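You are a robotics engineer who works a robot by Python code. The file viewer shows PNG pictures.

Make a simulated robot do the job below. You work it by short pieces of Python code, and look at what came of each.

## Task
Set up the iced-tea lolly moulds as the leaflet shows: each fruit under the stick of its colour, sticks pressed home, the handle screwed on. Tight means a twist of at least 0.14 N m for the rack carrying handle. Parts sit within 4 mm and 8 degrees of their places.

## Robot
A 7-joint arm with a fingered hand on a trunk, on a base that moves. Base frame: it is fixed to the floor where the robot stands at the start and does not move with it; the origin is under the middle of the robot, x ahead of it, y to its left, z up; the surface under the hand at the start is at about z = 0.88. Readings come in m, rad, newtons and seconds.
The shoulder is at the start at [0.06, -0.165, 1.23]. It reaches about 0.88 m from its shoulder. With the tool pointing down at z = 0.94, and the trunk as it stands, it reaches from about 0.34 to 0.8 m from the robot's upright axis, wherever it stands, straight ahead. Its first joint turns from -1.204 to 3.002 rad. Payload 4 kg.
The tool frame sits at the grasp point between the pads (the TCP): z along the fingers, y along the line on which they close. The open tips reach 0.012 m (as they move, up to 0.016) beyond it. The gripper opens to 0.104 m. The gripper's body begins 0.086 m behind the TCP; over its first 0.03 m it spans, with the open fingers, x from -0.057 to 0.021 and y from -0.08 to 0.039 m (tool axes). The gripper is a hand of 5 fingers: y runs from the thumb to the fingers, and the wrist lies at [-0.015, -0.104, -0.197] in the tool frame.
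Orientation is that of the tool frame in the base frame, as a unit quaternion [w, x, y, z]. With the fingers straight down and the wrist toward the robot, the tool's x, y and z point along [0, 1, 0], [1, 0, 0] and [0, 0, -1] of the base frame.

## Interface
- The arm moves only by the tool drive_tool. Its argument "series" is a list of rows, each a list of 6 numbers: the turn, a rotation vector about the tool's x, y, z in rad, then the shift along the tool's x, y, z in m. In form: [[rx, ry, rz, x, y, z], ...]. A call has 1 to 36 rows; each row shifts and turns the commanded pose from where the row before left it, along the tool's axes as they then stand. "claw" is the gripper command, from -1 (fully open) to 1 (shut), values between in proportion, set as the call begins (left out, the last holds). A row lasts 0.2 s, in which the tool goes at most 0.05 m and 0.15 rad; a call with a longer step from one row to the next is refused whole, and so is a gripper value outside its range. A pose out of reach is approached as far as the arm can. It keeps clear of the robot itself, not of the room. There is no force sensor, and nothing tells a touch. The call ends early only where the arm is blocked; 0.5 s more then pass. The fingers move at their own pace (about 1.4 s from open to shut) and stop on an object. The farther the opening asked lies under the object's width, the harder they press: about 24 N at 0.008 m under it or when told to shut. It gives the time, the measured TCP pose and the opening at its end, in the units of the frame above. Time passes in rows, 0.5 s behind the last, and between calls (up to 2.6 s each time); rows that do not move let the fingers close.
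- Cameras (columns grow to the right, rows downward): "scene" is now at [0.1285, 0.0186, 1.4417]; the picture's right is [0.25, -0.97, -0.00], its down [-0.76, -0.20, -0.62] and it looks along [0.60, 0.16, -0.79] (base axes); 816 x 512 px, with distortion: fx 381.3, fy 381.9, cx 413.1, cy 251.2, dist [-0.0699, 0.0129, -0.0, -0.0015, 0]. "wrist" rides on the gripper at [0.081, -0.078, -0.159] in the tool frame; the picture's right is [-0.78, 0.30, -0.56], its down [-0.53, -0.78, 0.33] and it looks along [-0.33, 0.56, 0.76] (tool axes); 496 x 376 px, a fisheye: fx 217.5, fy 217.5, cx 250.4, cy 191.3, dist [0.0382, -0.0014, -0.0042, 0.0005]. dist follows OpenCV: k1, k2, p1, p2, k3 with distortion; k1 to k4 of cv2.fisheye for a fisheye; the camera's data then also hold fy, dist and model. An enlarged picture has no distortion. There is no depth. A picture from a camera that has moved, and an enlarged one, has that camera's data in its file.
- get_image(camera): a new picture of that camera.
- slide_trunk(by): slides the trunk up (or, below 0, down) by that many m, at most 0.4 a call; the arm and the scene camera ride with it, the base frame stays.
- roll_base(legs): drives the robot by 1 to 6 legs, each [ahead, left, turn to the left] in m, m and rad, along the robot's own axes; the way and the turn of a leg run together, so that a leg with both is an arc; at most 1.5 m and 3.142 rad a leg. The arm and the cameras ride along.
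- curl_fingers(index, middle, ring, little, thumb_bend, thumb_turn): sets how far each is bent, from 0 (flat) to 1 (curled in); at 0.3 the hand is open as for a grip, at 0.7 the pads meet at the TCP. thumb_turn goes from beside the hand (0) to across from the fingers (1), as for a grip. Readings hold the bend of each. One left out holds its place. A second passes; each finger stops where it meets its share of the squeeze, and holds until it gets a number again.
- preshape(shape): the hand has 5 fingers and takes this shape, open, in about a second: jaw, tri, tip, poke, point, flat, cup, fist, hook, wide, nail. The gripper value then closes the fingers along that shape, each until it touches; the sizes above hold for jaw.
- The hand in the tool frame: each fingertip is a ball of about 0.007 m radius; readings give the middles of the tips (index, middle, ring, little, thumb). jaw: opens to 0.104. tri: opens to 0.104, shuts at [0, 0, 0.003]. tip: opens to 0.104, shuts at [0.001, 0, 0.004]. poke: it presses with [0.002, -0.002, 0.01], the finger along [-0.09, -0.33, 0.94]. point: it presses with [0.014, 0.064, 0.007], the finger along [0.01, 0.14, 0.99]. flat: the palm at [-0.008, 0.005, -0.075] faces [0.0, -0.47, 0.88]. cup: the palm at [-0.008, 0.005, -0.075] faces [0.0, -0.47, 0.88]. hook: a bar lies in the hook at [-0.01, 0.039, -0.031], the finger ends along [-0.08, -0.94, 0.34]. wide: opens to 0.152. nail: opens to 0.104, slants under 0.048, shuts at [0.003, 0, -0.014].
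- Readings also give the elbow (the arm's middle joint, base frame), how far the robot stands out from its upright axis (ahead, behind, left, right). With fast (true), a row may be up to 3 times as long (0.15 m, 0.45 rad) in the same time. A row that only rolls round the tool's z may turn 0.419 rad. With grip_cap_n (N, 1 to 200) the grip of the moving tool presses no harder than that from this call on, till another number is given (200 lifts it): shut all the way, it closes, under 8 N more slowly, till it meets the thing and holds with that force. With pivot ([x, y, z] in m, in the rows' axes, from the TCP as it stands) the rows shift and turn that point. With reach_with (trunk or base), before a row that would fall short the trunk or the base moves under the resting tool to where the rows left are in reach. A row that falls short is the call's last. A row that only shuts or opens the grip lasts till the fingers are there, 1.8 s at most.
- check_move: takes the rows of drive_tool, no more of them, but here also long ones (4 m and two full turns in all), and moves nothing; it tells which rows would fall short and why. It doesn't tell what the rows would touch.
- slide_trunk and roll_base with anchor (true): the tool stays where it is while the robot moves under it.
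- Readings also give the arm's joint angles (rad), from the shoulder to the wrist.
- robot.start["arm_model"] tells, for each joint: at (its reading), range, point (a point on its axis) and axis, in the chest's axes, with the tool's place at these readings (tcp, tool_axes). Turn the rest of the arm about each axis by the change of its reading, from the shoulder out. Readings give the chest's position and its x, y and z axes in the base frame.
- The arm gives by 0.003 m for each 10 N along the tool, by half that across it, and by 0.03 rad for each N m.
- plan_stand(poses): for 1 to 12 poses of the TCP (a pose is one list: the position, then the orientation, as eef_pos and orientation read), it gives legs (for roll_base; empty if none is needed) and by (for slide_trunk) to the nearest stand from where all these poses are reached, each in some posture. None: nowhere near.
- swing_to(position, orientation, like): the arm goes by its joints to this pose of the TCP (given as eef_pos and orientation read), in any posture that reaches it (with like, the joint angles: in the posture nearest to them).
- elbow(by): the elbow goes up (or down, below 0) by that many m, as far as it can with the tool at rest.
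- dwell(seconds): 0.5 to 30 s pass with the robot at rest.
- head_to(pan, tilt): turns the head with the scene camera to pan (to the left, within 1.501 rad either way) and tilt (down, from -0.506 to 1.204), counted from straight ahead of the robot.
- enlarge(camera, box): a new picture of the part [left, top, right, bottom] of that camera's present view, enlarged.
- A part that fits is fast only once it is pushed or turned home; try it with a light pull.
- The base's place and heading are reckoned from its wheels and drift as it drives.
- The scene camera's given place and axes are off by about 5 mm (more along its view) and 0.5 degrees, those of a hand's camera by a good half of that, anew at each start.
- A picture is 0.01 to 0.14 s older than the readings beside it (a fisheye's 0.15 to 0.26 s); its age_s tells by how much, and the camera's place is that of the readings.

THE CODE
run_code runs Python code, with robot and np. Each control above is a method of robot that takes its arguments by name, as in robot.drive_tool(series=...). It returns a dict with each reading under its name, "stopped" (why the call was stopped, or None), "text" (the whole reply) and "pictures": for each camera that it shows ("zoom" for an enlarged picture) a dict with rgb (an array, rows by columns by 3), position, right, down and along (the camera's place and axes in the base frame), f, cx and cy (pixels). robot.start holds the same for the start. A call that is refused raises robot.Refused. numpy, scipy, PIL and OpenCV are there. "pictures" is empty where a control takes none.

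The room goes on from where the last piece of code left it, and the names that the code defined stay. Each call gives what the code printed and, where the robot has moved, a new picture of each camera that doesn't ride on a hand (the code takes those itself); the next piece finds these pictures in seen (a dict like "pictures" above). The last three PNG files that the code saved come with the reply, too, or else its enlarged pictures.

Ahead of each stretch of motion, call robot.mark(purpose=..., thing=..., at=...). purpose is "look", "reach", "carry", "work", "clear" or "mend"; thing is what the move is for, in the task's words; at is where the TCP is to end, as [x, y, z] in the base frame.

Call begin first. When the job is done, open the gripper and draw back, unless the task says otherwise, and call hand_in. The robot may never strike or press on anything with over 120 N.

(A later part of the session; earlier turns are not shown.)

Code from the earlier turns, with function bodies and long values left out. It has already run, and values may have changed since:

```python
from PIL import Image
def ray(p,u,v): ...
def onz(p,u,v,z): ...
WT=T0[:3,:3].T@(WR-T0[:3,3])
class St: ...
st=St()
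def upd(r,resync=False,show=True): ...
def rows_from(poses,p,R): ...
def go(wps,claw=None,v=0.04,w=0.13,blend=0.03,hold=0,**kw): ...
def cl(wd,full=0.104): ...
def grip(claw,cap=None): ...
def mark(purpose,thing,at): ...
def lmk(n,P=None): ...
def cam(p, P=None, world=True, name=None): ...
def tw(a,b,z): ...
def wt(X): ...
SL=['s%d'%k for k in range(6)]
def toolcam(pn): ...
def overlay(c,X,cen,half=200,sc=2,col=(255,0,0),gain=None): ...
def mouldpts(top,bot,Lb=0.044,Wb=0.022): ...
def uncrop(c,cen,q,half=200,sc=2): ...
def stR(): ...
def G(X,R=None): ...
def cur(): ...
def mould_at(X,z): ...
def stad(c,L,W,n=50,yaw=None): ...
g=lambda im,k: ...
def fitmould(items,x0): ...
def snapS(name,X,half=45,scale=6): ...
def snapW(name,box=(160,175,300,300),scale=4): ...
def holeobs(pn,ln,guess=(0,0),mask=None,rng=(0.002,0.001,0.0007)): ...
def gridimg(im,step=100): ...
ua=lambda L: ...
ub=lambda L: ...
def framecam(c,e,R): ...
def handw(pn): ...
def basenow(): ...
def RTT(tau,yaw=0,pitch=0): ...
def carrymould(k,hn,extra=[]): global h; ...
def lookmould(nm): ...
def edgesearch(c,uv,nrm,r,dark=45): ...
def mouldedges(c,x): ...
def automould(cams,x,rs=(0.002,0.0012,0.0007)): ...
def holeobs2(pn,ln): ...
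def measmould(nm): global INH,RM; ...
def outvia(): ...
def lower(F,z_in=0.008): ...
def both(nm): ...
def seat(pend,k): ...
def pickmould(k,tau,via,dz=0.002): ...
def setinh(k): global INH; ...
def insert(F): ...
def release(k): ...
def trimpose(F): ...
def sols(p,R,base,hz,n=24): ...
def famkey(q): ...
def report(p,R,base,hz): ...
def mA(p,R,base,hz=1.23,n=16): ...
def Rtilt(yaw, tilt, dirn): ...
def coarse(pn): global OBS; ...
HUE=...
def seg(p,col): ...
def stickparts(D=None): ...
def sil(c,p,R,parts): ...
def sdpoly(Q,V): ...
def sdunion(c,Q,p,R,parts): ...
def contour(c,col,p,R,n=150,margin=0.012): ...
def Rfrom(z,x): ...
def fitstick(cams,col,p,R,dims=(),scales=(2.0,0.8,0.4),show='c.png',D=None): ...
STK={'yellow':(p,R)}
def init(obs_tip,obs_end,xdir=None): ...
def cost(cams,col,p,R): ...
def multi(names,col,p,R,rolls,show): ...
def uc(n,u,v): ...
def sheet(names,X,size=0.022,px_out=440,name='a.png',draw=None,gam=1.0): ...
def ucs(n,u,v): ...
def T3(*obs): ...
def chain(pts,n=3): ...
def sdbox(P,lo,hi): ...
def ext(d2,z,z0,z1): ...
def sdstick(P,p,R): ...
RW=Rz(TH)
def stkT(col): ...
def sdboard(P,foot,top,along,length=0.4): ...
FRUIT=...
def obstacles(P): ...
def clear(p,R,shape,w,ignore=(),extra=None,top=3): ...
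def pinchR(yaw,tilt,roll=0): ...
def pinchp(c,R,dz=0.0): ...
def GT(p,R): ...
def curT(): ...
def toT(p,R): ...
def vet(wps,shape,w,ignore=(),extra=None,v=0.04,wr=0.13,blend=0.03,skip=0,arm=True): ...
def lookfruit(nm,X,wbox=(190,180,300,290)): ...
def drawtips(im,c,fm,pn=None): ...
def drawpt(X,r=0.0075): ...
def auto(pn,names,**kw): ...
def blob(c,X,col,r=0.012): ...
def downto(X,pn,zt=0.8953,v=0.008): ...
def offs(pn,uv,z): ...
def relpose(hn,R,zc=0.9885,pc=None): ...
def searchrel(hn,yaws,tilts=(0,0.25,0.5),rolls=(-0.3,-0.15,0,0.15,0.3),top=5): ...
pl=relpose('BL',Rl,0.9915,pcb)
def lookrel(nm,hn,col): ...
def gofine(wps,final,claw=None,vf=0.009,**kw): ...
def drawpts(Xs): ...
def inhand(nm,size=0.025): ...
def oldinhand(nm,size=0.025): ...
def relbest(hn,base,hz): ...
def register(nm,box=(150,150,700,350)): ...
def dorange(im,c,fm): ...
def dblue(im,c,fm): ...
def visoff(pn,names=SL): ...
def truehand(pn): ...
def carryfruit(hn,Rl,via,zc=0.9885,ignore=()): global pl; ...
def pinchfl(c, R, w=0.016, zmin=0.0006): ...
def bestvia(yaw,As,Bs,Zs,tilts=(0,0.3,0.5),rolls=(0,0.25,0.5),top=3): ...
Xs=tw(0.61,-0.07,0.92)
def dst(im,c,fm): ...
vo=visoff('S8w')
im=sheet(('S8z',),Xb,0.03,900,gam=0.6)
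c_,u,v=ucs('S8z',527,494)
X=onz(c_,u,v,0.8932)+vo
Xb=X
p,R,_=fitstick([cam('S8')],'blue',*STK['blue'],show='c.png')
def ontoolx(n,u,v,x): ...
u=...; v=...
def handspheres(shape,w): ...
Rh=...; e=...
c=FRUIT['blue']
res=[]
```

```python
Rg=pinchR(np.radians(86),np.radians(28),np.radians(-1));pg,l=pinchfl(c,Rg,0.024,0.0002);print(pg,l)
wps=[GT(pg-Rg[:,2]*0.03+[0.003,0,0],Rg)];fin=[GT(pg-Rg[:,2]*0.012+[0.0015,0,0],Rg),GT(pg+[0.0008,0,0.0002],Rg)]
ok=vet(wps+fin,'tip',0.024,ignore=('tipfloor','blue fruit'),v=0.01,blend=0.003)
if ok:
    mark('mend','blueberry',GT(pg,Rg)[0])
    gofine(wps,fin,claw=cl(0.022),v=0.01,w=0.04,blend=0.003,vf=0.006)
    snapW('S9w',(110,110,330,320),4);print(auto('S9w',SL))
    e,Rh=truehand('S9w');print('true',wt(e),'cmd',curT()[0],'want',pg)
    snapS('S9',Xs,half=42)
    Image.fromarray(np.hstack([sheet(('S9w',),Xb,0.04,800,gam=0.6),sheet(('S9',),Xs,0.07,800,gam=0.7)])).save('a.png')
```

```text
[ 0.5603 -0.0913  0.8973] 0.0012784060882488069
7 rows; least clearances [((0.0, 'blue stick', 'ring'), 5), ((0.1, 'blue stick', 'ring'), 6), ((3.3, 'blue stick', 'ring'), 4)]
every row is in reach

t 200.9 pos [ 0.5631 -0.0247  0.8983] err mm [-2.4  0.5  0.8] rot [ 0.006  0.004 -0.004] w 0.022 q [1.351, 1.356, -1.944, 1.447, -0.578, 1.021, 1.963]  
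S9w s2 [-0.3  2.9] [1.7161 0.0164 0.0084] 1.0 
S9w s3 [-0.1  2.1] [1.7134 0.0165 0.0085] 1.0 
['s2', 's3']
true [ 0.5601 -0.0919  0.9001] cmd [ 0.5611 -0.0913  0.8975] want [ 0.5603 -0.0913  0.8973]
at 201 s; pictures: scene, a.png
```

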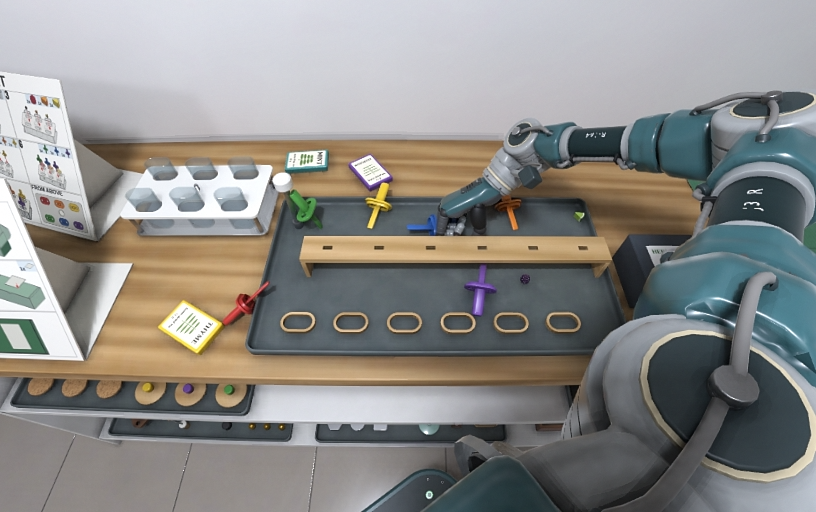

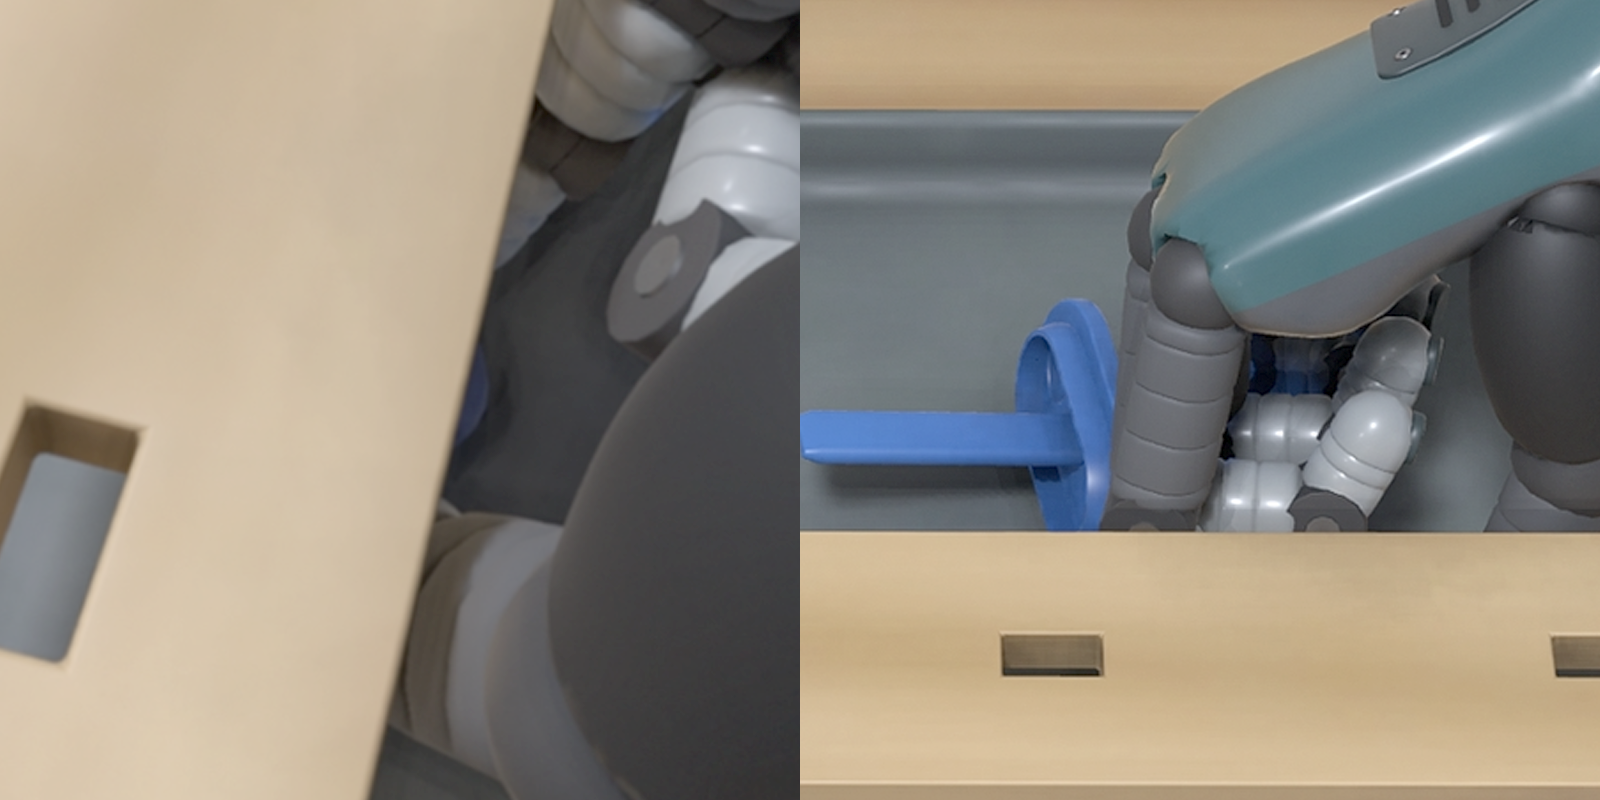

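```python
go([GT(pg+[0.0010,0,-0.0013],Rg)],v=0.002,blend=0.001)
r=grip(1,cap=4)
if r['width']>0.012:
    mark('carry','blueberry',GT(relpose('FM',pinchR(0.2,0.5,0.1)),Rg)[0])
    p0,R0=curT()
    go([GT(p0+[0.001,0,0.003]-Rg[:,2]*0.006,Rg),GT(p0+[0.003,0,0.002]-Rg[:,2]*0.045,Rg)],v=0.01,blend=0.003)
Image.fromarray(inhand('S10w')).save('a.png');print(st.r['fingertips'])
```

```text
t 201.6 pos [ 0.5645 -0.0238  0.8987] err mm [-1.2  1.4  2.7] rot [ 0.004  0.006 -0.003] w 0.021 q [1.349, 1.353, -1.944, 1.44, -0.576, 1.025, 1.962]  
t 202.9 pos [ 0.5659 -0.0253  0.8986] err mm [ 0.2 -0.1  2.6] rot [ 0.004  0.006 -0.003] w 0.0104 q [1.349, 1.351, -1.944, 1.44, -0.576, 1.026, 1.962]  
bend [0.67, 0.96, 0.98, 0.99, 0.66, 1.0] tips [[0.0006, 0.0113, 0.0048], [-0.0091, -0.0034, -0.052], [-0.0248, -0.0066, -0.0604], [-0.036, -0.0083, -0.066], [0.0021, -0.0142, 0.0028]]
[[0.0006, 0.0113, 0.0048], [-0.0091, -0.0034, -0.052], [-0.0248, -0.0066, -0.0604], [-0.036, -0.0083, -0.066], [0.0021, -0.0142, 0.0028]]
at 203 s; pictures: scene, a.png
```

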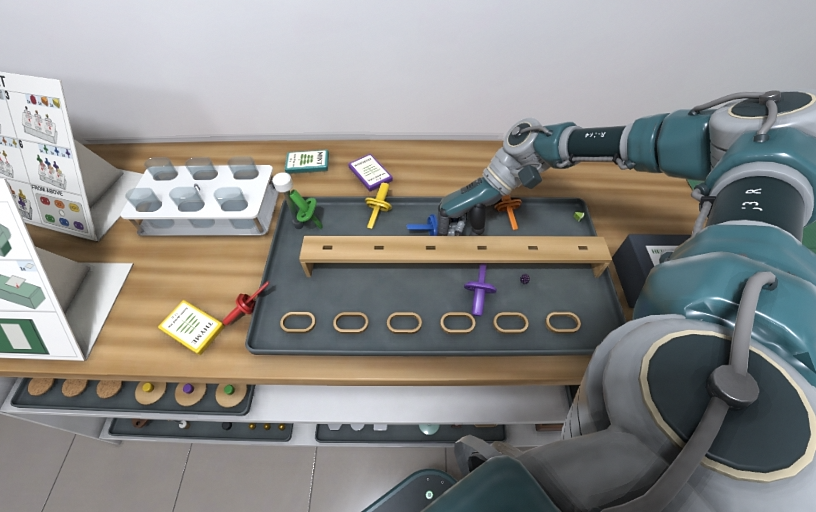

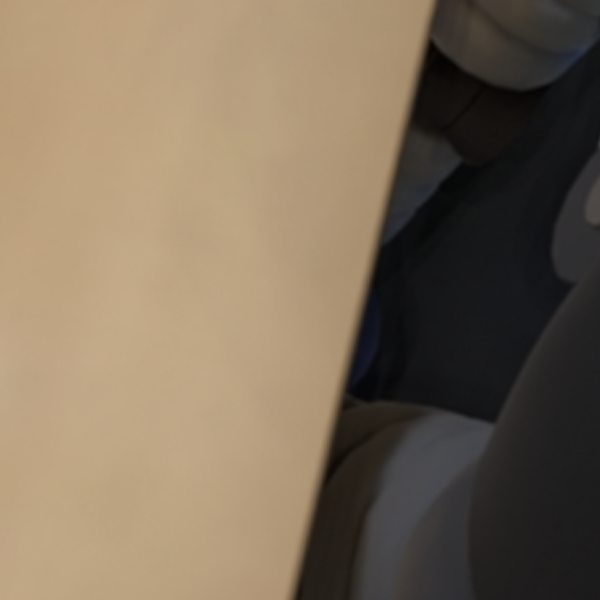

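```python
mark('carry','blueberry',GT(relpose('FM',pinchR(0.2,0.5,0.1)),Rg)[0])
p0,R0=curT()
go([GT(p0+[0.0005,0,0.004]-Rg[:,2]*0.004,Rg),GT(p0+[0.003,0,0.003]-Rg[:,2]*0.04,Rg)],v=0.008,blend=0.003)
Image.fromarray(inhand('S10w')).save('a.png');print(st.r['fingertips'])
```

```text
t 204.6 pos [ 0.5856 -0.0254  0.9371] err mm [-1.8 -0.8  2.7] rot [ 0.006  0.006 -0.004] w 0.0084 q [1.417, 1.367, -1.902, 1.412, -0.616, 1.124, 2.03]  
[[0.0009, 0.0122, 0.0039], [-0.0092, -0.0032, -0.0535], [-0.025, -0.0061, -0.0609], [-0.037, -0.0077, -0.0675], [0.0017, -0.0144, 0.0034]]
at 205 s; pictures: scene, a.png
```

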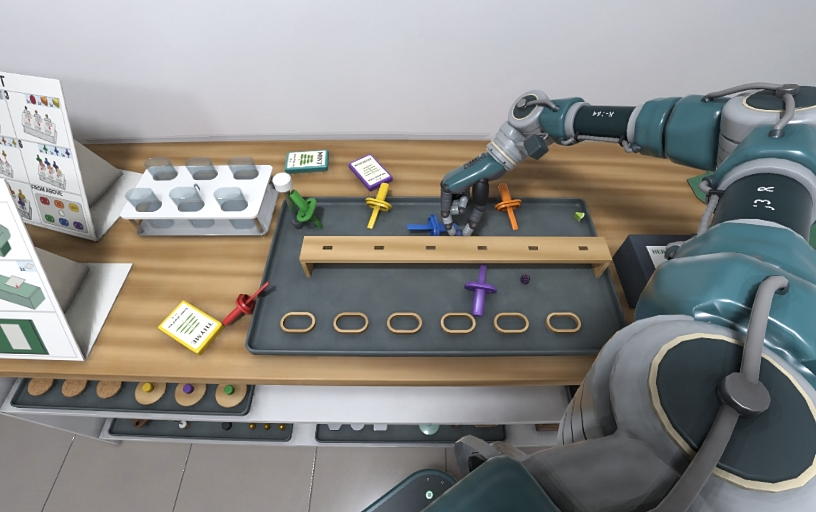

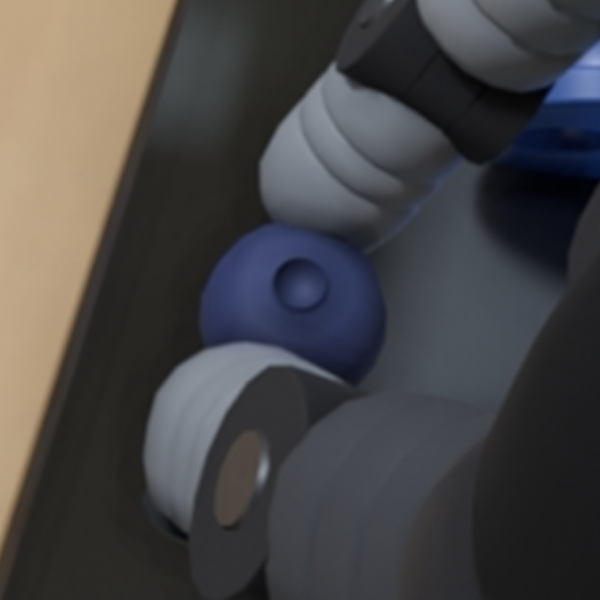

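```python
pcb=np.array([0.0,-0.001,0.005])
Rl=pinchR(np.radians(5),0.5,0.1)
p0,R0=curT()
via=[GT(p0-Rg[:,2]*0.04,Rg),GT([0.61,-0.04,1.02],pinchR(np.radians(-245),0.3,0.15)),GT([0.6,0.06,1.05],pinchR(np.radians(-190),0.05,0.45)),GT([0.6,0.16,1.06],pinchR(np.radians(-130),0.1,0.5)),GT([0.62,0.28,1.06],pinchR(np.radians(-70),0.4,0.4))]
carryfruit('FM',Rl,via,zc=0.9895)
print(st.r['fingertips'])
HUE['blueb']=(235,18,0.35)
lookrel('T1','FM','blueb')
```

```text
39 rows; least clearances [((4.6, 'mould FM', 'index'), 38), ((21.8, 'stand', 'thumb'), 0), ((22.4, 'mould FM', 'index'), 37)]
every row is in reach

t 212.5 pos [0.5819 0.4499 1.0359] err mm [ 1.3 -1.6  0.3] rot [ 0.005 -0.003 -0.004] w 0.0084 q [1.712, 0.321, -1.976, 1.285, -2.018, 0.946, -0.983]  
t 213.9 pos [0.5809 0.4789 0.9958] err mm [-0.  -0.9  2. ] rot [ 0.005  0.004 -0.003] w 0.0084 q [1.611, 0.267, -1.977, 1.124, -2.009, 0.735, -1.279]  
[[0.0009, 0.0122, 0.0039], [-0.0092, -0.0032, -0.0535], [-0.025, -0.0061, -0.0609], [-0.037, -0.0077, -0.0675], [0.0017, -0.0144, 0.0034]]
by the hand [ 1.5  0.5 12.7]
fruit minus rim centre [5.6 0.8 5.2] [0.001559581051870493, 0.0015595810518705543]
at 214 s; pictures: scene, a.png
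```

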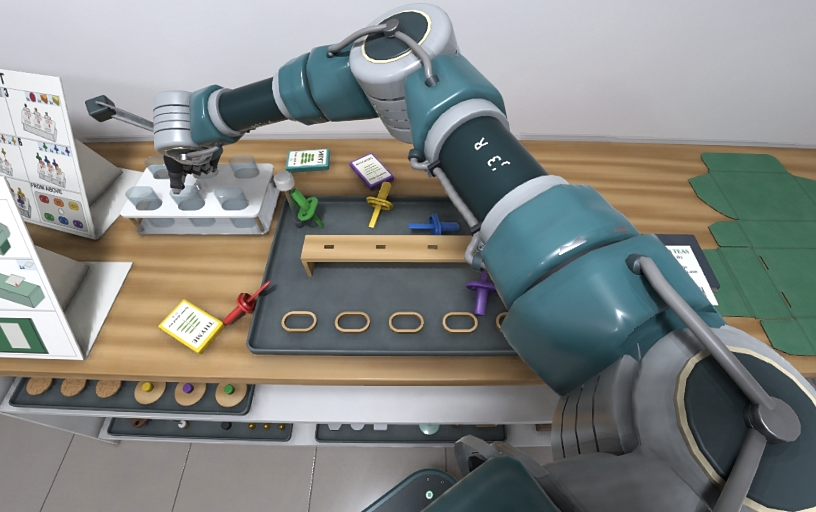

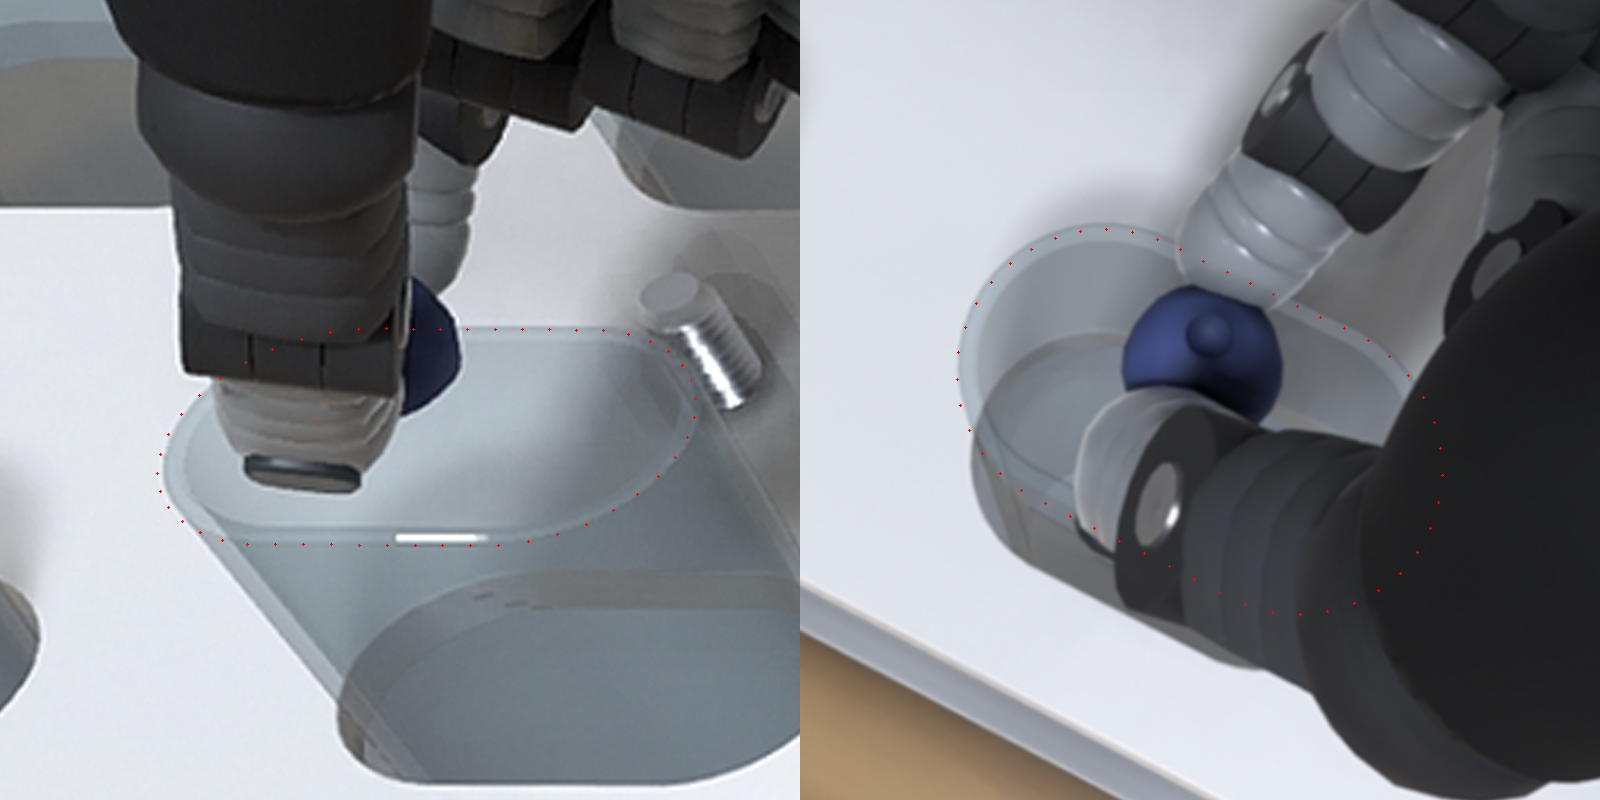

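```python
go([GT(pl+[-0.001,0,-0.003],Rl)],v=0.003)
mark('clear','blueberry',GT(pl+[0,0,0.04],Rl)[0])
grip(cl(0.024),cap=4)
FRUIT.pop('blue',None)
h_=np.r_[lmk('FM')[:2],0.95];snapW('T2w',(170,170,310,310));Image.fromarray(sheet(('T2w',),h_,0.05,800)).save('a.png')
```

```text
t 214.7 pos [0.5813 0.4797 0.9931] err mm [1.4 0.1 2.3] rot [ 0.004  0.007 -0.004] w 0.0084 q [1.607, 0.265, -1.979, 1.122, -2.014, 0.731, -1.276]  
t 216.4 pos [0.5813 0.4796 0.9932] err mm [ 1.4 -0.   2.4] rot [ 0.006  0.006 -0.003] w 0.0209 q [1.607, 0.265, -1.979, 1.122, -2.014, 0.731, -1.276]  
bend [0.6, 0.94, 0.95, 0.96, 0.62, 1.0] tips [[0.0002, 0.0193, 0.0037], [-0.0078, -0.0027, -0.0476], [-0.0244, -0.0069, -0.0551], [-0.0364, -0.0081, -0.0621], [0.0003, -0.02, 0.0033]]
at 216 s; pictures: scene, a.png
```

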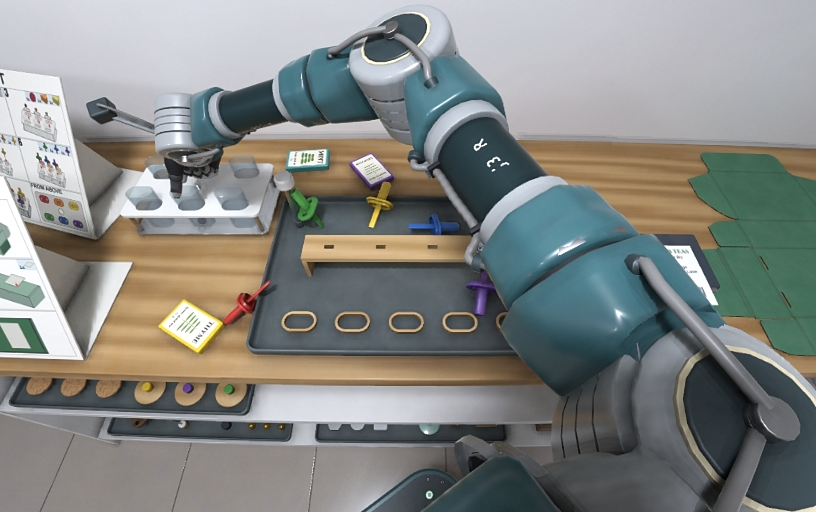

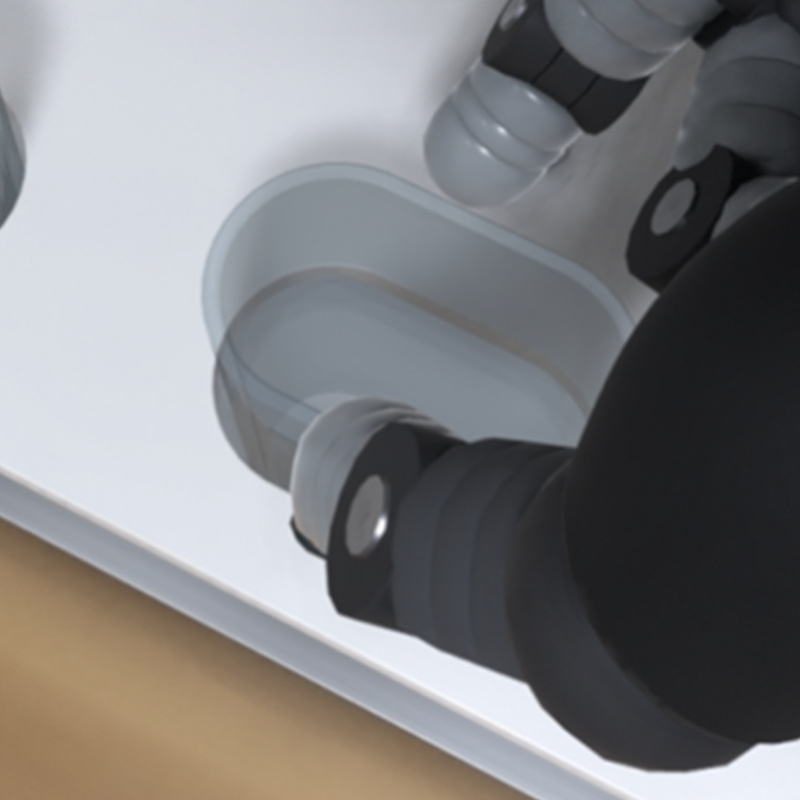

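```python
Xr=np.r_[lmk('FM')[:2],0.9];snapS('T3',Xr,half=42);Image.fromarray(sheet(('T3',),Xr,0.07,800)).save('a.png')
c=FRUIT['black'];B=basenow();hz=st.r['chest position'][2];res=[]
for y in (-120,-105,-90,-75,-60,-45):
  for t in (20,27,34,41):
    for ro in (-4,0,4):
        R_=pinchR(np.radians(y),np.radians(t),np.radians(ro));p_,l=pinchfl(c,R_,0.024,0.0006)
        o=clear(p_,R_,'tip',0.024,ignore=('black fruit','tipfloor'),top=2)
        if o[0][0]>4:
            m,q=mA(p_,R_,B,hz);res.append((m,y,t,ro,round(float(l)*1000,1),o,None if q is None else q.round(2).tolist()))
res.sort(key=lambda r:-r[0])
for r in res[:14]: print(r)
```

```text
(0.24, -105, 27, 4, 2.2, [(5.4, 'stand', 'thumb'), (18.7, 'floor', 'thumb')], [1.25, 1.4, -1.97, 2.25, -2.32, 1.77, 0.48])
(0.24, -90, 20, 0, 1.1, [(4.2, 'stand', 'index'), (17.1, 'floor', 'thumb')], [1.31, 1.44, -2.05, 2.27, -2.38, 1.74, 0.19])
(0.21, -105, 34, 4, 2.0, [(9.5, 'stand', 'thumb'), (13.0, 'rings', 'little')], [1.35, 1.34, -2.17, 2.27, -2.41, 1.8, 0.65])
(0.21, -90, 27, 0, 1.1, [(8.8, 'stand', 'index'), (16.1, 'floor', 'thumb')], [1.5, 1.39, -2.33, 2.3, -2.48, 1.74, 0.37])
(0.19, -90, 20, -4, 2.2, [(4.7, 'stand', 'index'), (16.5, 'floor', 'thumb')], [1.23, 1.39, -1.96, 2.25, -2.35, 1.82, 0.21])
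(0.19, -90, 27, -4, 2.2, [(9.0, 'stand', 'index'), (15.5, 'floor', 'thumb')], [1.37, 1.35, -2.19, 2.28, -2.44, 1.82, 0.38])
(0.16, -105, 27, 0, 1.1, [(4.8, 'stand', 'thumb'), (16.1, 'floor', 'thumb')], [1.16, 1.35, -1.88, 2.21, -2.28, 1.85, 0.49])
(0.16, -105, 41, 4, 1.8, [(5.9, 'rings', 'little'), (6.3, 'floor', 'little')], [1.36, 1.26, -2.27, 2.27, -2.48, 1.85, 0.81])
(0.16, -90, 34, -4, 2.2, [(12.3, 'rings', 'little'), (12.9, 'stand', 'index')], [1.42, 1.29, -2.32, 2.29, -2.52, 1.84, 0.56])
(0.14, -105, 34, 0, 1.2, [(9.4, 'stand', 'thumb'), (11.4, 'rings', 'little')], [1.25, 1.3, -2.05, 2.23, -2.35, 1.87, 0.65])
(0.12, -90, 41, -4, 2.2, [(6.3, 'rings', 'little'), (8.7, 'floor', 'little')], [1.4, 1.22, -2.4, 2.29, -2.59, 1.89, 0.72])
(0.1, -90, 34, 0, 1.2, [(9.3, 'rings', 'little'), (13.3, 'stand', 'index')], [1.53, 1.33, -2.46, 2.32, -2.58, 1.76, 0.55])
(0.09, -105, 41, 0, 1.3, [(4.8, 'rings', 'little'), (6.8, 'floor', 'little')], [1.27, 1.23, -2.16, 2.23, -2.42, 1.91, 0.81])
(0.06, -105, 34, -4, 2.2, [(7.6, 'stand', 'thumb'), (11.8, 'rings', 'little')], [1.18, 1.26, -1.96, 2.19, -2.3, 1.94, 0.65])
at 216 s; pictures: a.png
```

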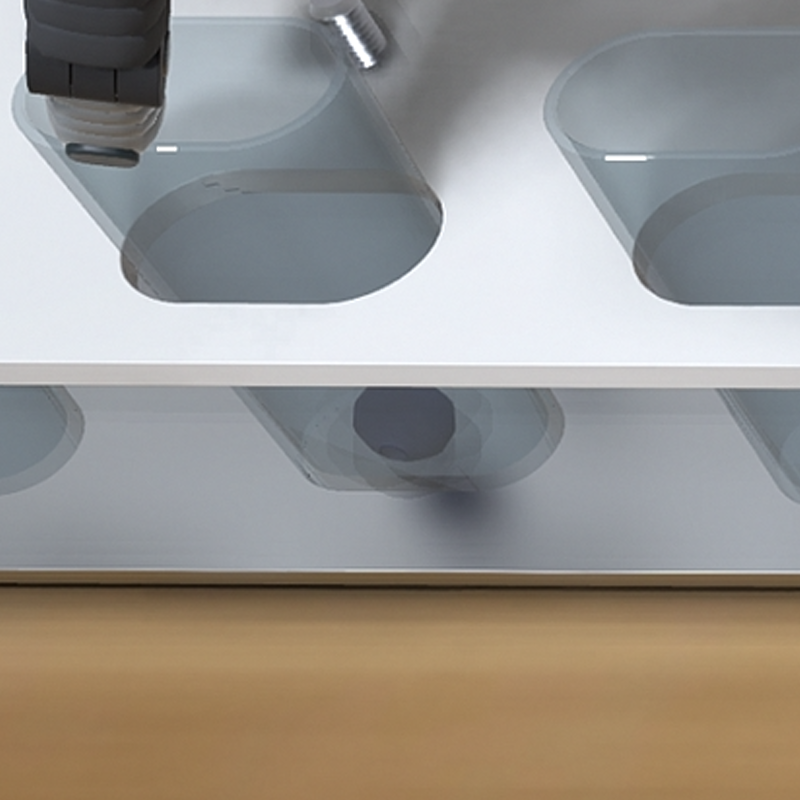

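```python
Rg=pinchR(np.radians(-90),np.radians(23),np.radians(1));pg,l=pinchfl(c,Rg,0.024,0.0006)
p0,R0=curT();pre=pg-Rg[:,2]*0.025
wps=[GT(p0+[0,0,0.035],R0),GT([0.57,0.2,1.05],pinchR(np.radians(-25),0.45,0.15)),GT([0.5,-0.1,1.02],pinchR(np.radians(-70),0.4,0.15)),GT(pg-Rg[:,2]*0.085,Rg),GT(pg-Rg[:,2]*0.048,Rg)]
ok=vet(wps+[GT(pre,Rg),GT(pg,Rg)],'tip',0.024,ignore=('tipfloor','black fruit'),wr=0.14,v=0.045,skip=1)
if ok:
    mark('reach','blackberry',GT(pg,Rg)[0])
    gofine(wps,[GT(pre,Rg)],claw=cl(0.024),w=0.14,v=0.045)
    Xb=tw(*c)
    snapS('U1',Xb,half=42);snapW('U1w',(130,130,330,320),4);print(auto('U1w',SL))
    Image.fromarray(sheet(('U1','U1w'),Xb,0.04,800,draw=drawpt(Xb,0.0075),gam=0.7)).save('a.png')
```

```text
19 rows; least clearances [((6.0, 'stand', 'index'), 18), ((9.8, 'stand', 'index'), 17), ((22.5, 'stand', 'index'), 16)]
would fall short: row 13, 14 (row 13: joint 4 at its end (1 is at the shoulder); short by 0.031 m and 0.07 rad; another posture of the arm reaches the last pose; with reach_with the robot looks for a place from which the rows are in reach)
at 216 s; pictures: scene
```

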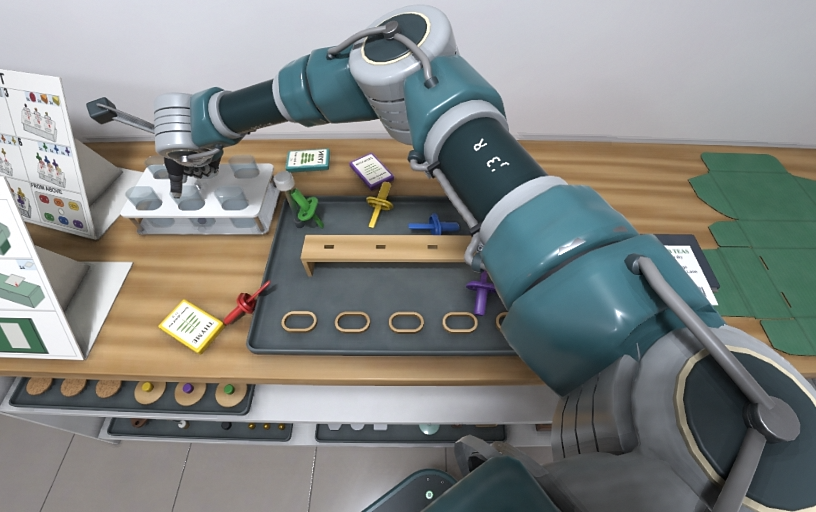

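```python
wps=[GT(p0+[0,0,0.035],R0),GT([0.59,0.2,1.04],pinchR(np.radians(-30),0.35,0.15)),GT([0.52,-0.1,1.0],pinchR(np.radians(-80),0.15,0.15)),GT([0.483,-0.195,0.972],pinchR(np.radians(-90),0.25,0.05)),GT(pg-Rg[:,2]*0.045,Rg)]
ok=vet(wps+[GT(pre,Rg),GT(pg,Rg)],'tip',0.024,ignore=('tipfloor','black fruit'),wr=0.14,v=0.045,skip=1)
if ok:
    mark('reach','blackberry',GT(pg,Rg)[0])
    gofine(wps,[GT(pre,Rg)],claw=cl(0.024),w=0.14,v=0.045)
    Xb=tw(*c)
    snapS('U1',Xb,half=42);snapW('U1w',(130,130,330,320),4);print(auto('U1w',SL))
    Image.fromarray(sheet(('U1','U1w'),Xb,0.04,800,draw=drawpt(Xb,0.0075),gam=0.7)).save('a.png')
```

```text
18 rows; least clearances [((6.0, 'stand', 'index'), 17), ((10.0, 'stand', 'index'), 16), ((12.8, 'handle', 'index'), 4)]
every row is in reach

t 221.1 pos [ 0.5145 -0.154   0.921 ] err mm [0.  0.1 0.1] rot [ 0.008 -0.    -0.005] w 0.0209 q [1.656, 1.475, -2.384, 2.393, -2.412, 1.775, 0.271]  
U1w s3 [-1.  -0.5] [1.7162 0.0161 0.0082] 1.0 
U1w s4 [-1.1  0.5] [1.7146 0.016  0.0081] 1.0 
['s3', 's4']
at 221 s; pictures: scene, a.png
```

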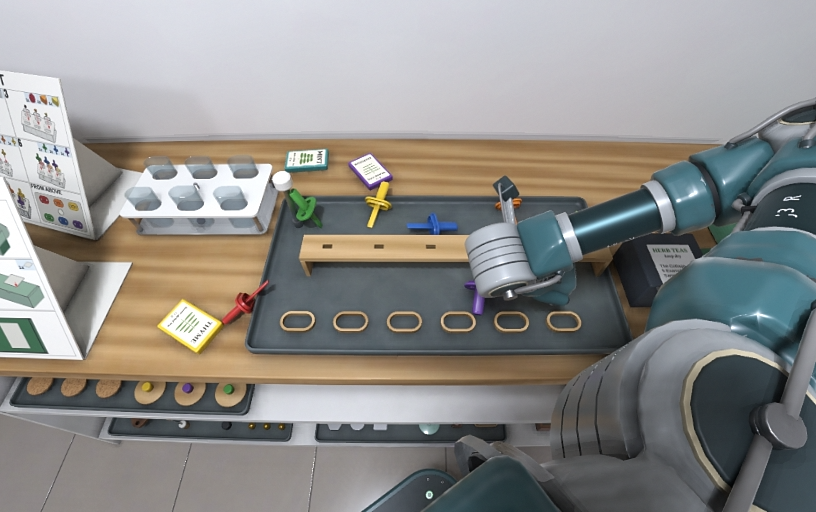

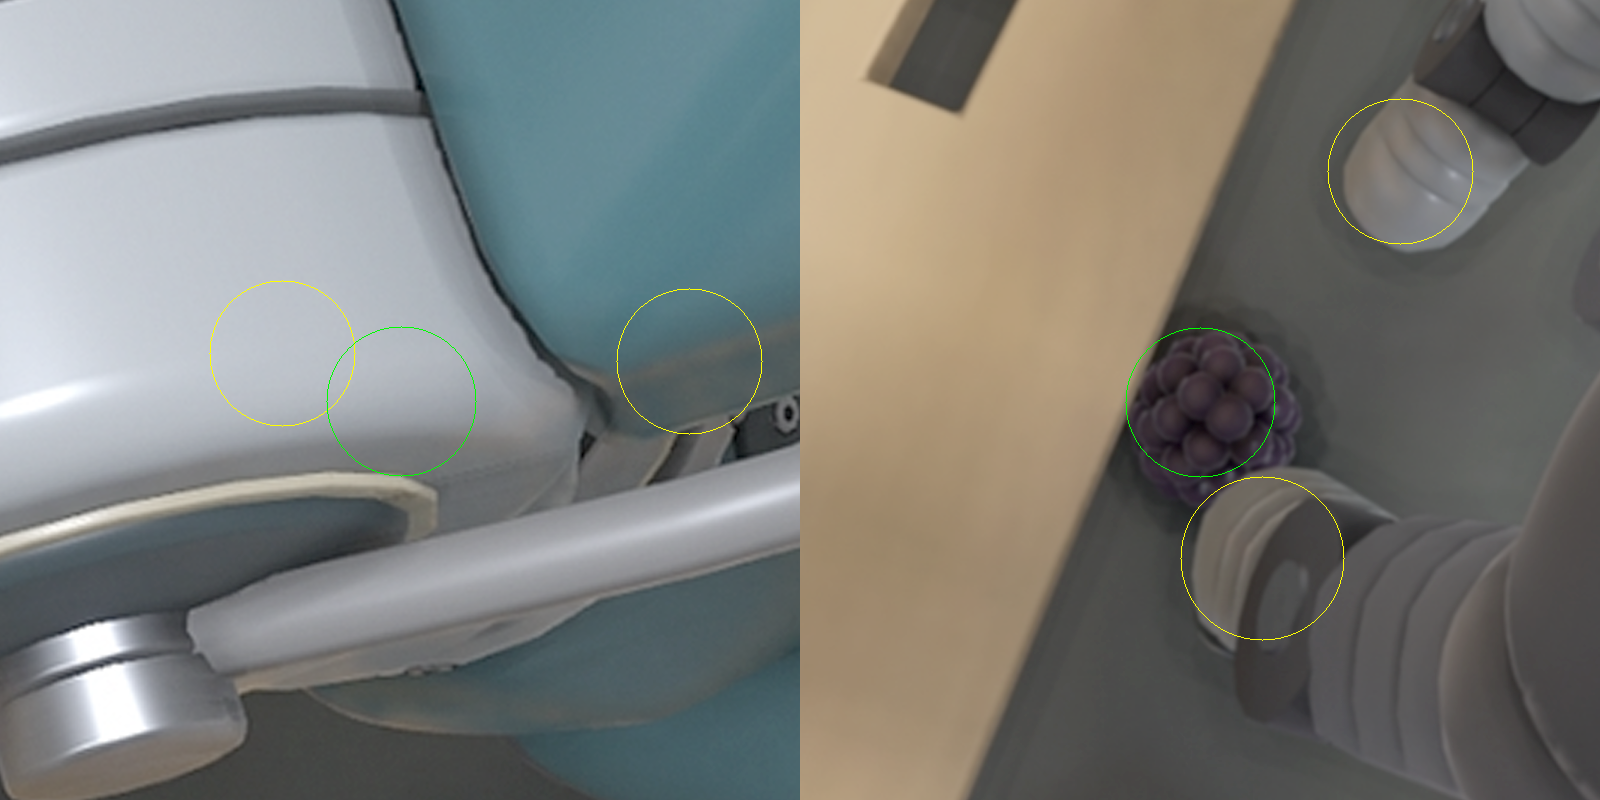

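```python
vo=visoff('U1w');c_,u,v=ucs('U1w',417,417);X=onz(c_,u,v,0.8925)+vo;print(wt(X),wt(vo))
e,Rh=truehand('U1w');dh=wt(e)-curT()[0];print('true-cmd',dh)
c=wt(X);FRUIT['black']=c.copy();pg,l=pinchfl(c,Rg,0.022,0.0003)
tgt=pg-np.r_[dh[:2],0]*0.7
print(pg,tgt,clear(pg,Rg,'tip',0.026,ignore=('black fruit','tipfloor')))
go([GT(tgt-Rg[:,2]*0.012,Rg),GT(tgt,Rg)],v=0.007,blend=0.002)
snapW('U2w',(130,130,330,320),4);print(auto('U2w',SL));e,Rh=truehand('U2w');print('true',wt(e),'want',pg)
Image.fromarray(sheet(('U2w',),X,0.03,800,gam=0.7)).save('a.png')
```

```text
[ 0.5057 -0.2118  0.8925] [ 0.001  -0.0002  0.    ]
true-cmd [-0.0009 -0.0011 -0.0011]
[ 0.5038 -0.2124  0.8976] [ 0.5045 -0.2116  0.8976] [(7.1, 'stand', 'index'), (17.1, 'floor', 'thumb'), (20.2, 'rings', 'little')]
t 222.6 pos [ 0.521  -0.1528  0.8983] err mm [-2.6 -1.4  0.7] rot [ 0.006  0.001 -0.005] w 0.0215 q [1.496, 1.436, -2.269, 2.33, -2.431, 1.731, 0.286]  
U2w s3 [-0.6  0.3] [1.7182 0.0162 0.0083] 0.95 
U2w s4 [-0.4  0.6] [1.7157 0.0161 0.0082] 1.0 
['s3', 's4']
true [ 0.5018 -0.2131  0.8985] want [ 0.5038 -0.2124  0.8976]
at 223 s; pictures: scene, a.png
```

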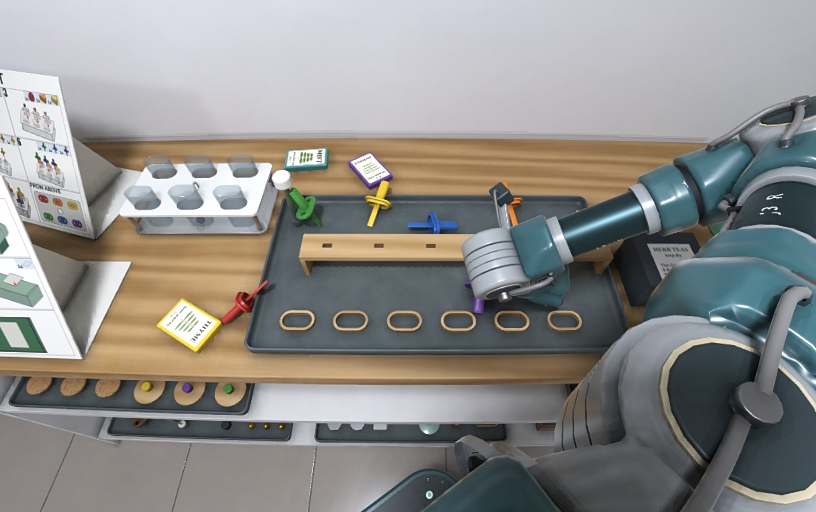

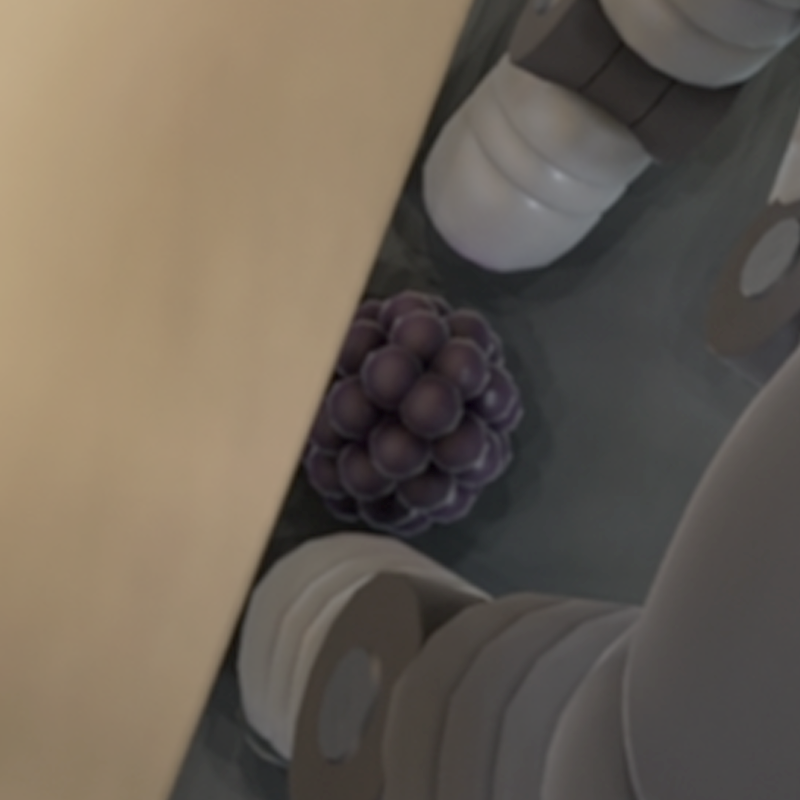

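```python
r=upd(robot.drive_tool(series=rows_from([GT(tgt+[0.0006,0,-0.0006],Rg)],st.p,st.R)));st.p,st.R=GT(tgt+[0.0006,0,-0.0006],Rg)
r=grip(1,cap=4)
FRUIT.pop('black')
mark('carry','blackberry',GT(relpose('FR',pinchR(0.1,0.5,0.1)),Rg)[0])
p0,R0=curT()
go([GT(p0+[0,0,0.003]-Rg[:,2]*0.004,Rg),GT(p0+[0,0,0.002]-Rg[:,2]*0.03,Rg)],v=0.009,blend=0.003)
Image.fromarray(inhand('U3w')).save('a.png');print(st.r['fingertips'])
```

```text
t 223.2 pos [ 0.5208 -0.152   0.8981] err mm [-2.8 -0.6  0.5] rot [ 0.004  0.001 -0.006] w 0.0254 q [1.497, 1.431, -2.269, 2.328, -2.428, 1.735, 0.288]  
t 224.3 pos [ 0.522  -0.1514  0.8974] err mm [-2.2 -0.   0.4] rot [ 0.007  0.003 -0.007] w 0.0135 q [1.496, 1.431, -2.269, 2.328, -2.428, 1.731, 0.29]  
bend [0.67, 0.94, 0.96, 0.97, 0.63, 1.0] tips [[0.0019, 0.0111, 0.0041], [-0.0077, -0.004, -0.0491], [-0.0247, -0.0078, -0.0572], [-0.0356, -0.0085, -0.0638], [0.0, -0.016, 0.0025]]
t 225.8 pos [ 0.5117 -0.153   0.9241] err mm [-0.9  0.3 -2.5] rot [ 0.007  0.003 -0.007] w 0.0085 q [1.531, 1.497, -2.229, 2.414, -2.409, 1.806, 0.25]  
[[0.0012, 0.0109, 0.0054], [-0.0081, -0.0043, -0.0528], [-0.0241, -0.0072, -0.0603], [-0.0362, -0.0088, -0.0653], [0.0, -0.0145, 0.0023]]
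at 226 s; pictures: scene, a.png
```

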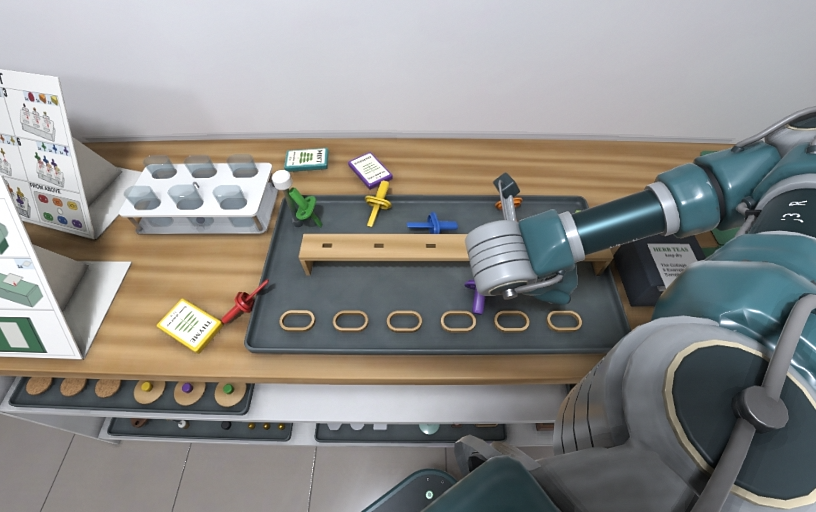

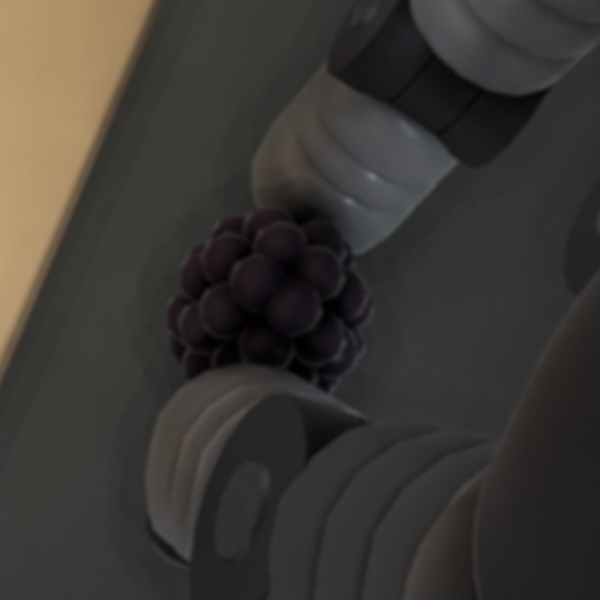

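```python
pcb=np.array([0.001,-0.001,0.005])
Rl=pinchR(np.radians(-5),0.45,0.1)
via=[GT(pg-Rg[:,2]*0.05,Rg),GT([0.483,-0.195,0.974],pinchR(np.radians(-90),0.25,0.05)),GT([0.52,-0.1,1.0],pinchR(np.radians(-80),0.15,0.15)),GT([0.585,0.17,1.055],pinchR(np.radians(-35),0.3,0.15))]
carryfruit('FR',Rl,via,zc=0.9875)
print(st.r['fingertips'])
HUE['blackb']=(300,40,0.2)
lookrel('V1','FR','blackb')
```

```text
18 rows; least clearances [((2.1, 'mould FR', 'index'), 17), ((15.4, 'handle', 'index'), 13), ((16.1, 'stand', 'index'), 0)]
every row is in reach

t 230.1 pos [0.5904 0.3935 0.9915] err mm [-0.3 -0.8  0. ] rot [-0.002  0.008 -0.005] w 0.0085 q [1.58, 0.49, -1.852, 1.443, -2.222, 1.014, -1.077]  
[[0.0012, 0.0109, 0.0054], [-0.0082, -0.0046, -0.0539], [-0.0256, -0.0061, -0.0607], [-0.0355, -0.0068, -0.0672], [0.001, -0.0149, 0.0033]]
by the hand [ 0.7 -0.7 11.2]
fruit minus rim centre [5.6 0.8 0.6] [0.0016726417811879393, 0.0016726417811877884]
at 230 s; pictures: scene, a.png
```

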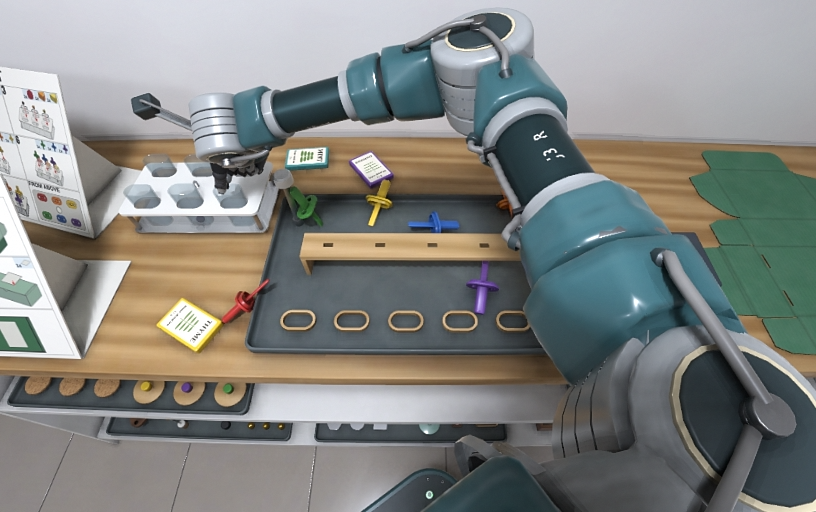

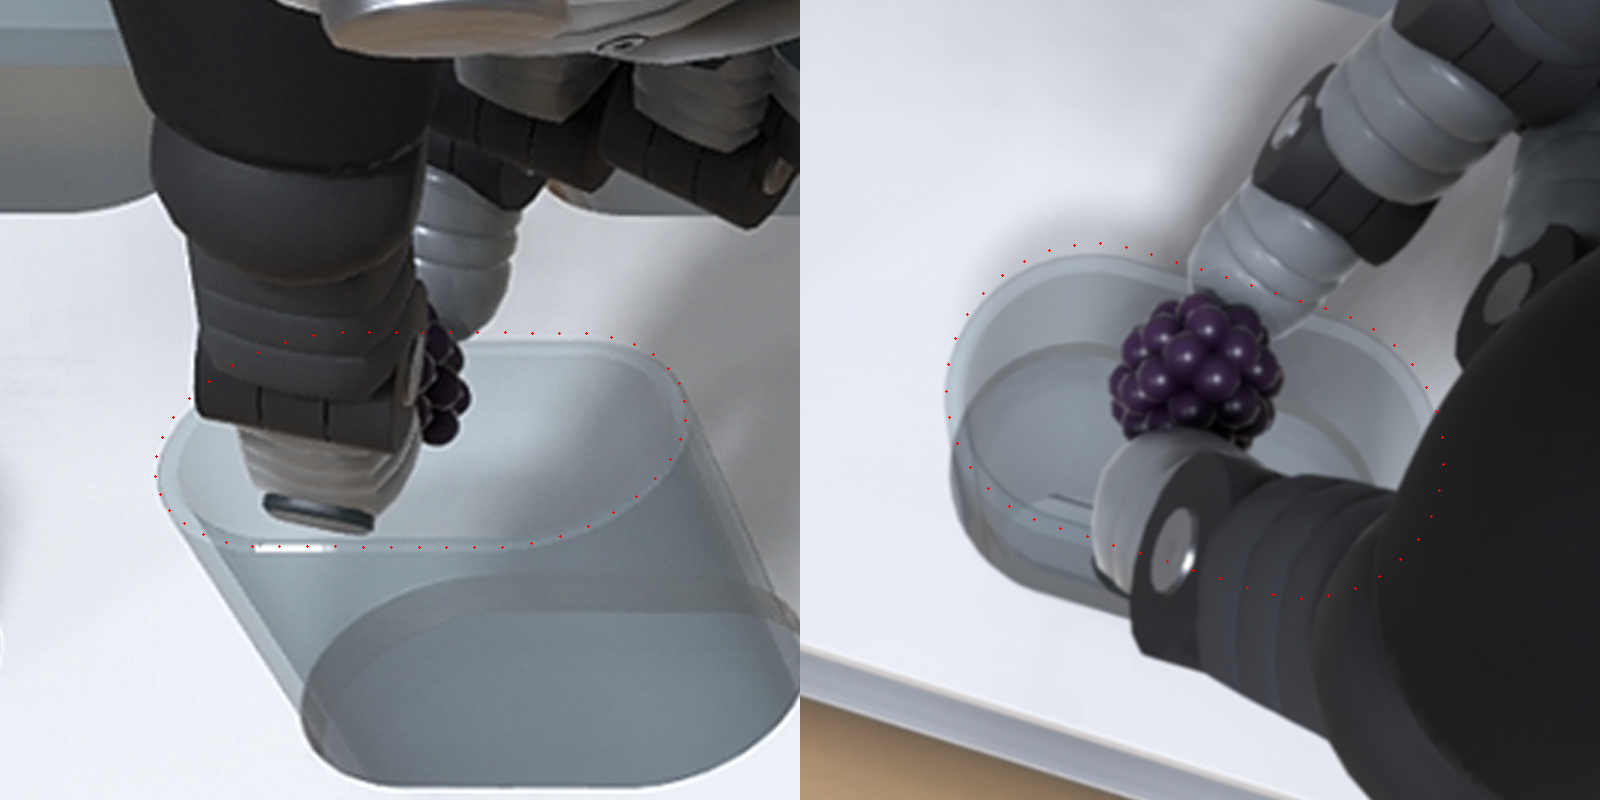

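```python
mark('clear','blackberry',GT(pl+[0,0,0.04],Rl)[0])
grip(cl(0.024),cap=4)
Xr=np.r_[lmk('FR')[:2],0.9];snapS('V2',Xr,half=42);im1=sheet(('V2',),Xr,0.07,700)
c=np.array([0.6535,-0.3497,0.893]);Rg=pinchR(np.radians(-5),0.0,0);pg,l=pinchfl(c,Rg,0.022,0.0006);print(pg)
p0,R0=curT();pre=pg+[0,0,0.024]
wps=[GT(p0+[0,0,0.06],R0),GT([0.64,0.2,1.065],pinchR(np.radians(-10),0.35,0.1)),GT([0.655,-0.25,1.02],pinchR(np.radians(-8),0.05,0.05)),GT(pg+[0,0.005,0.085],Rg),GT(pg+[0,0,0.046],Rg)]
ok=vet(wps+[GT(pre,Rg),GT(pg,Rg)],'tip',0.026,ignore=('tipfloor','lime fruit'),wr=0.14,v=0.045,skip=1)
Image.fromarray(im1).save('b.png')
```

```text
t 231.6 pos [0.5906 0.3932 0.9914] err mm [-0.1 -1.1 -0.1] rot [-0.     0.007 -0.007] w 0.0273 q [1.58, 0.49, -1.852, 1.443, -2.222, 1.014, -1.077]  
bend [0.6, 0.94, 0.95, 0.97, 0.59, 1.0] tips [[0.0004, 0.0199, 0.0044], [-0.0083, -0.0034, -0.0485], [-0.0251, -0.0072, -0.0558], [-0.0357, -0.0081, -0.0634], [0.0013, -0.0201, 0.002]]
[ 0.654  -0.3502  0.8983]
20 rows; least clearances [((5.6, 'rim', 'index'), 19), ((13.2, 'rim', 'index'), 18), ((35.7, 'handle', 'index'), 3)]
every row is in reach
at 232 s; pictures: scene, b.png
```

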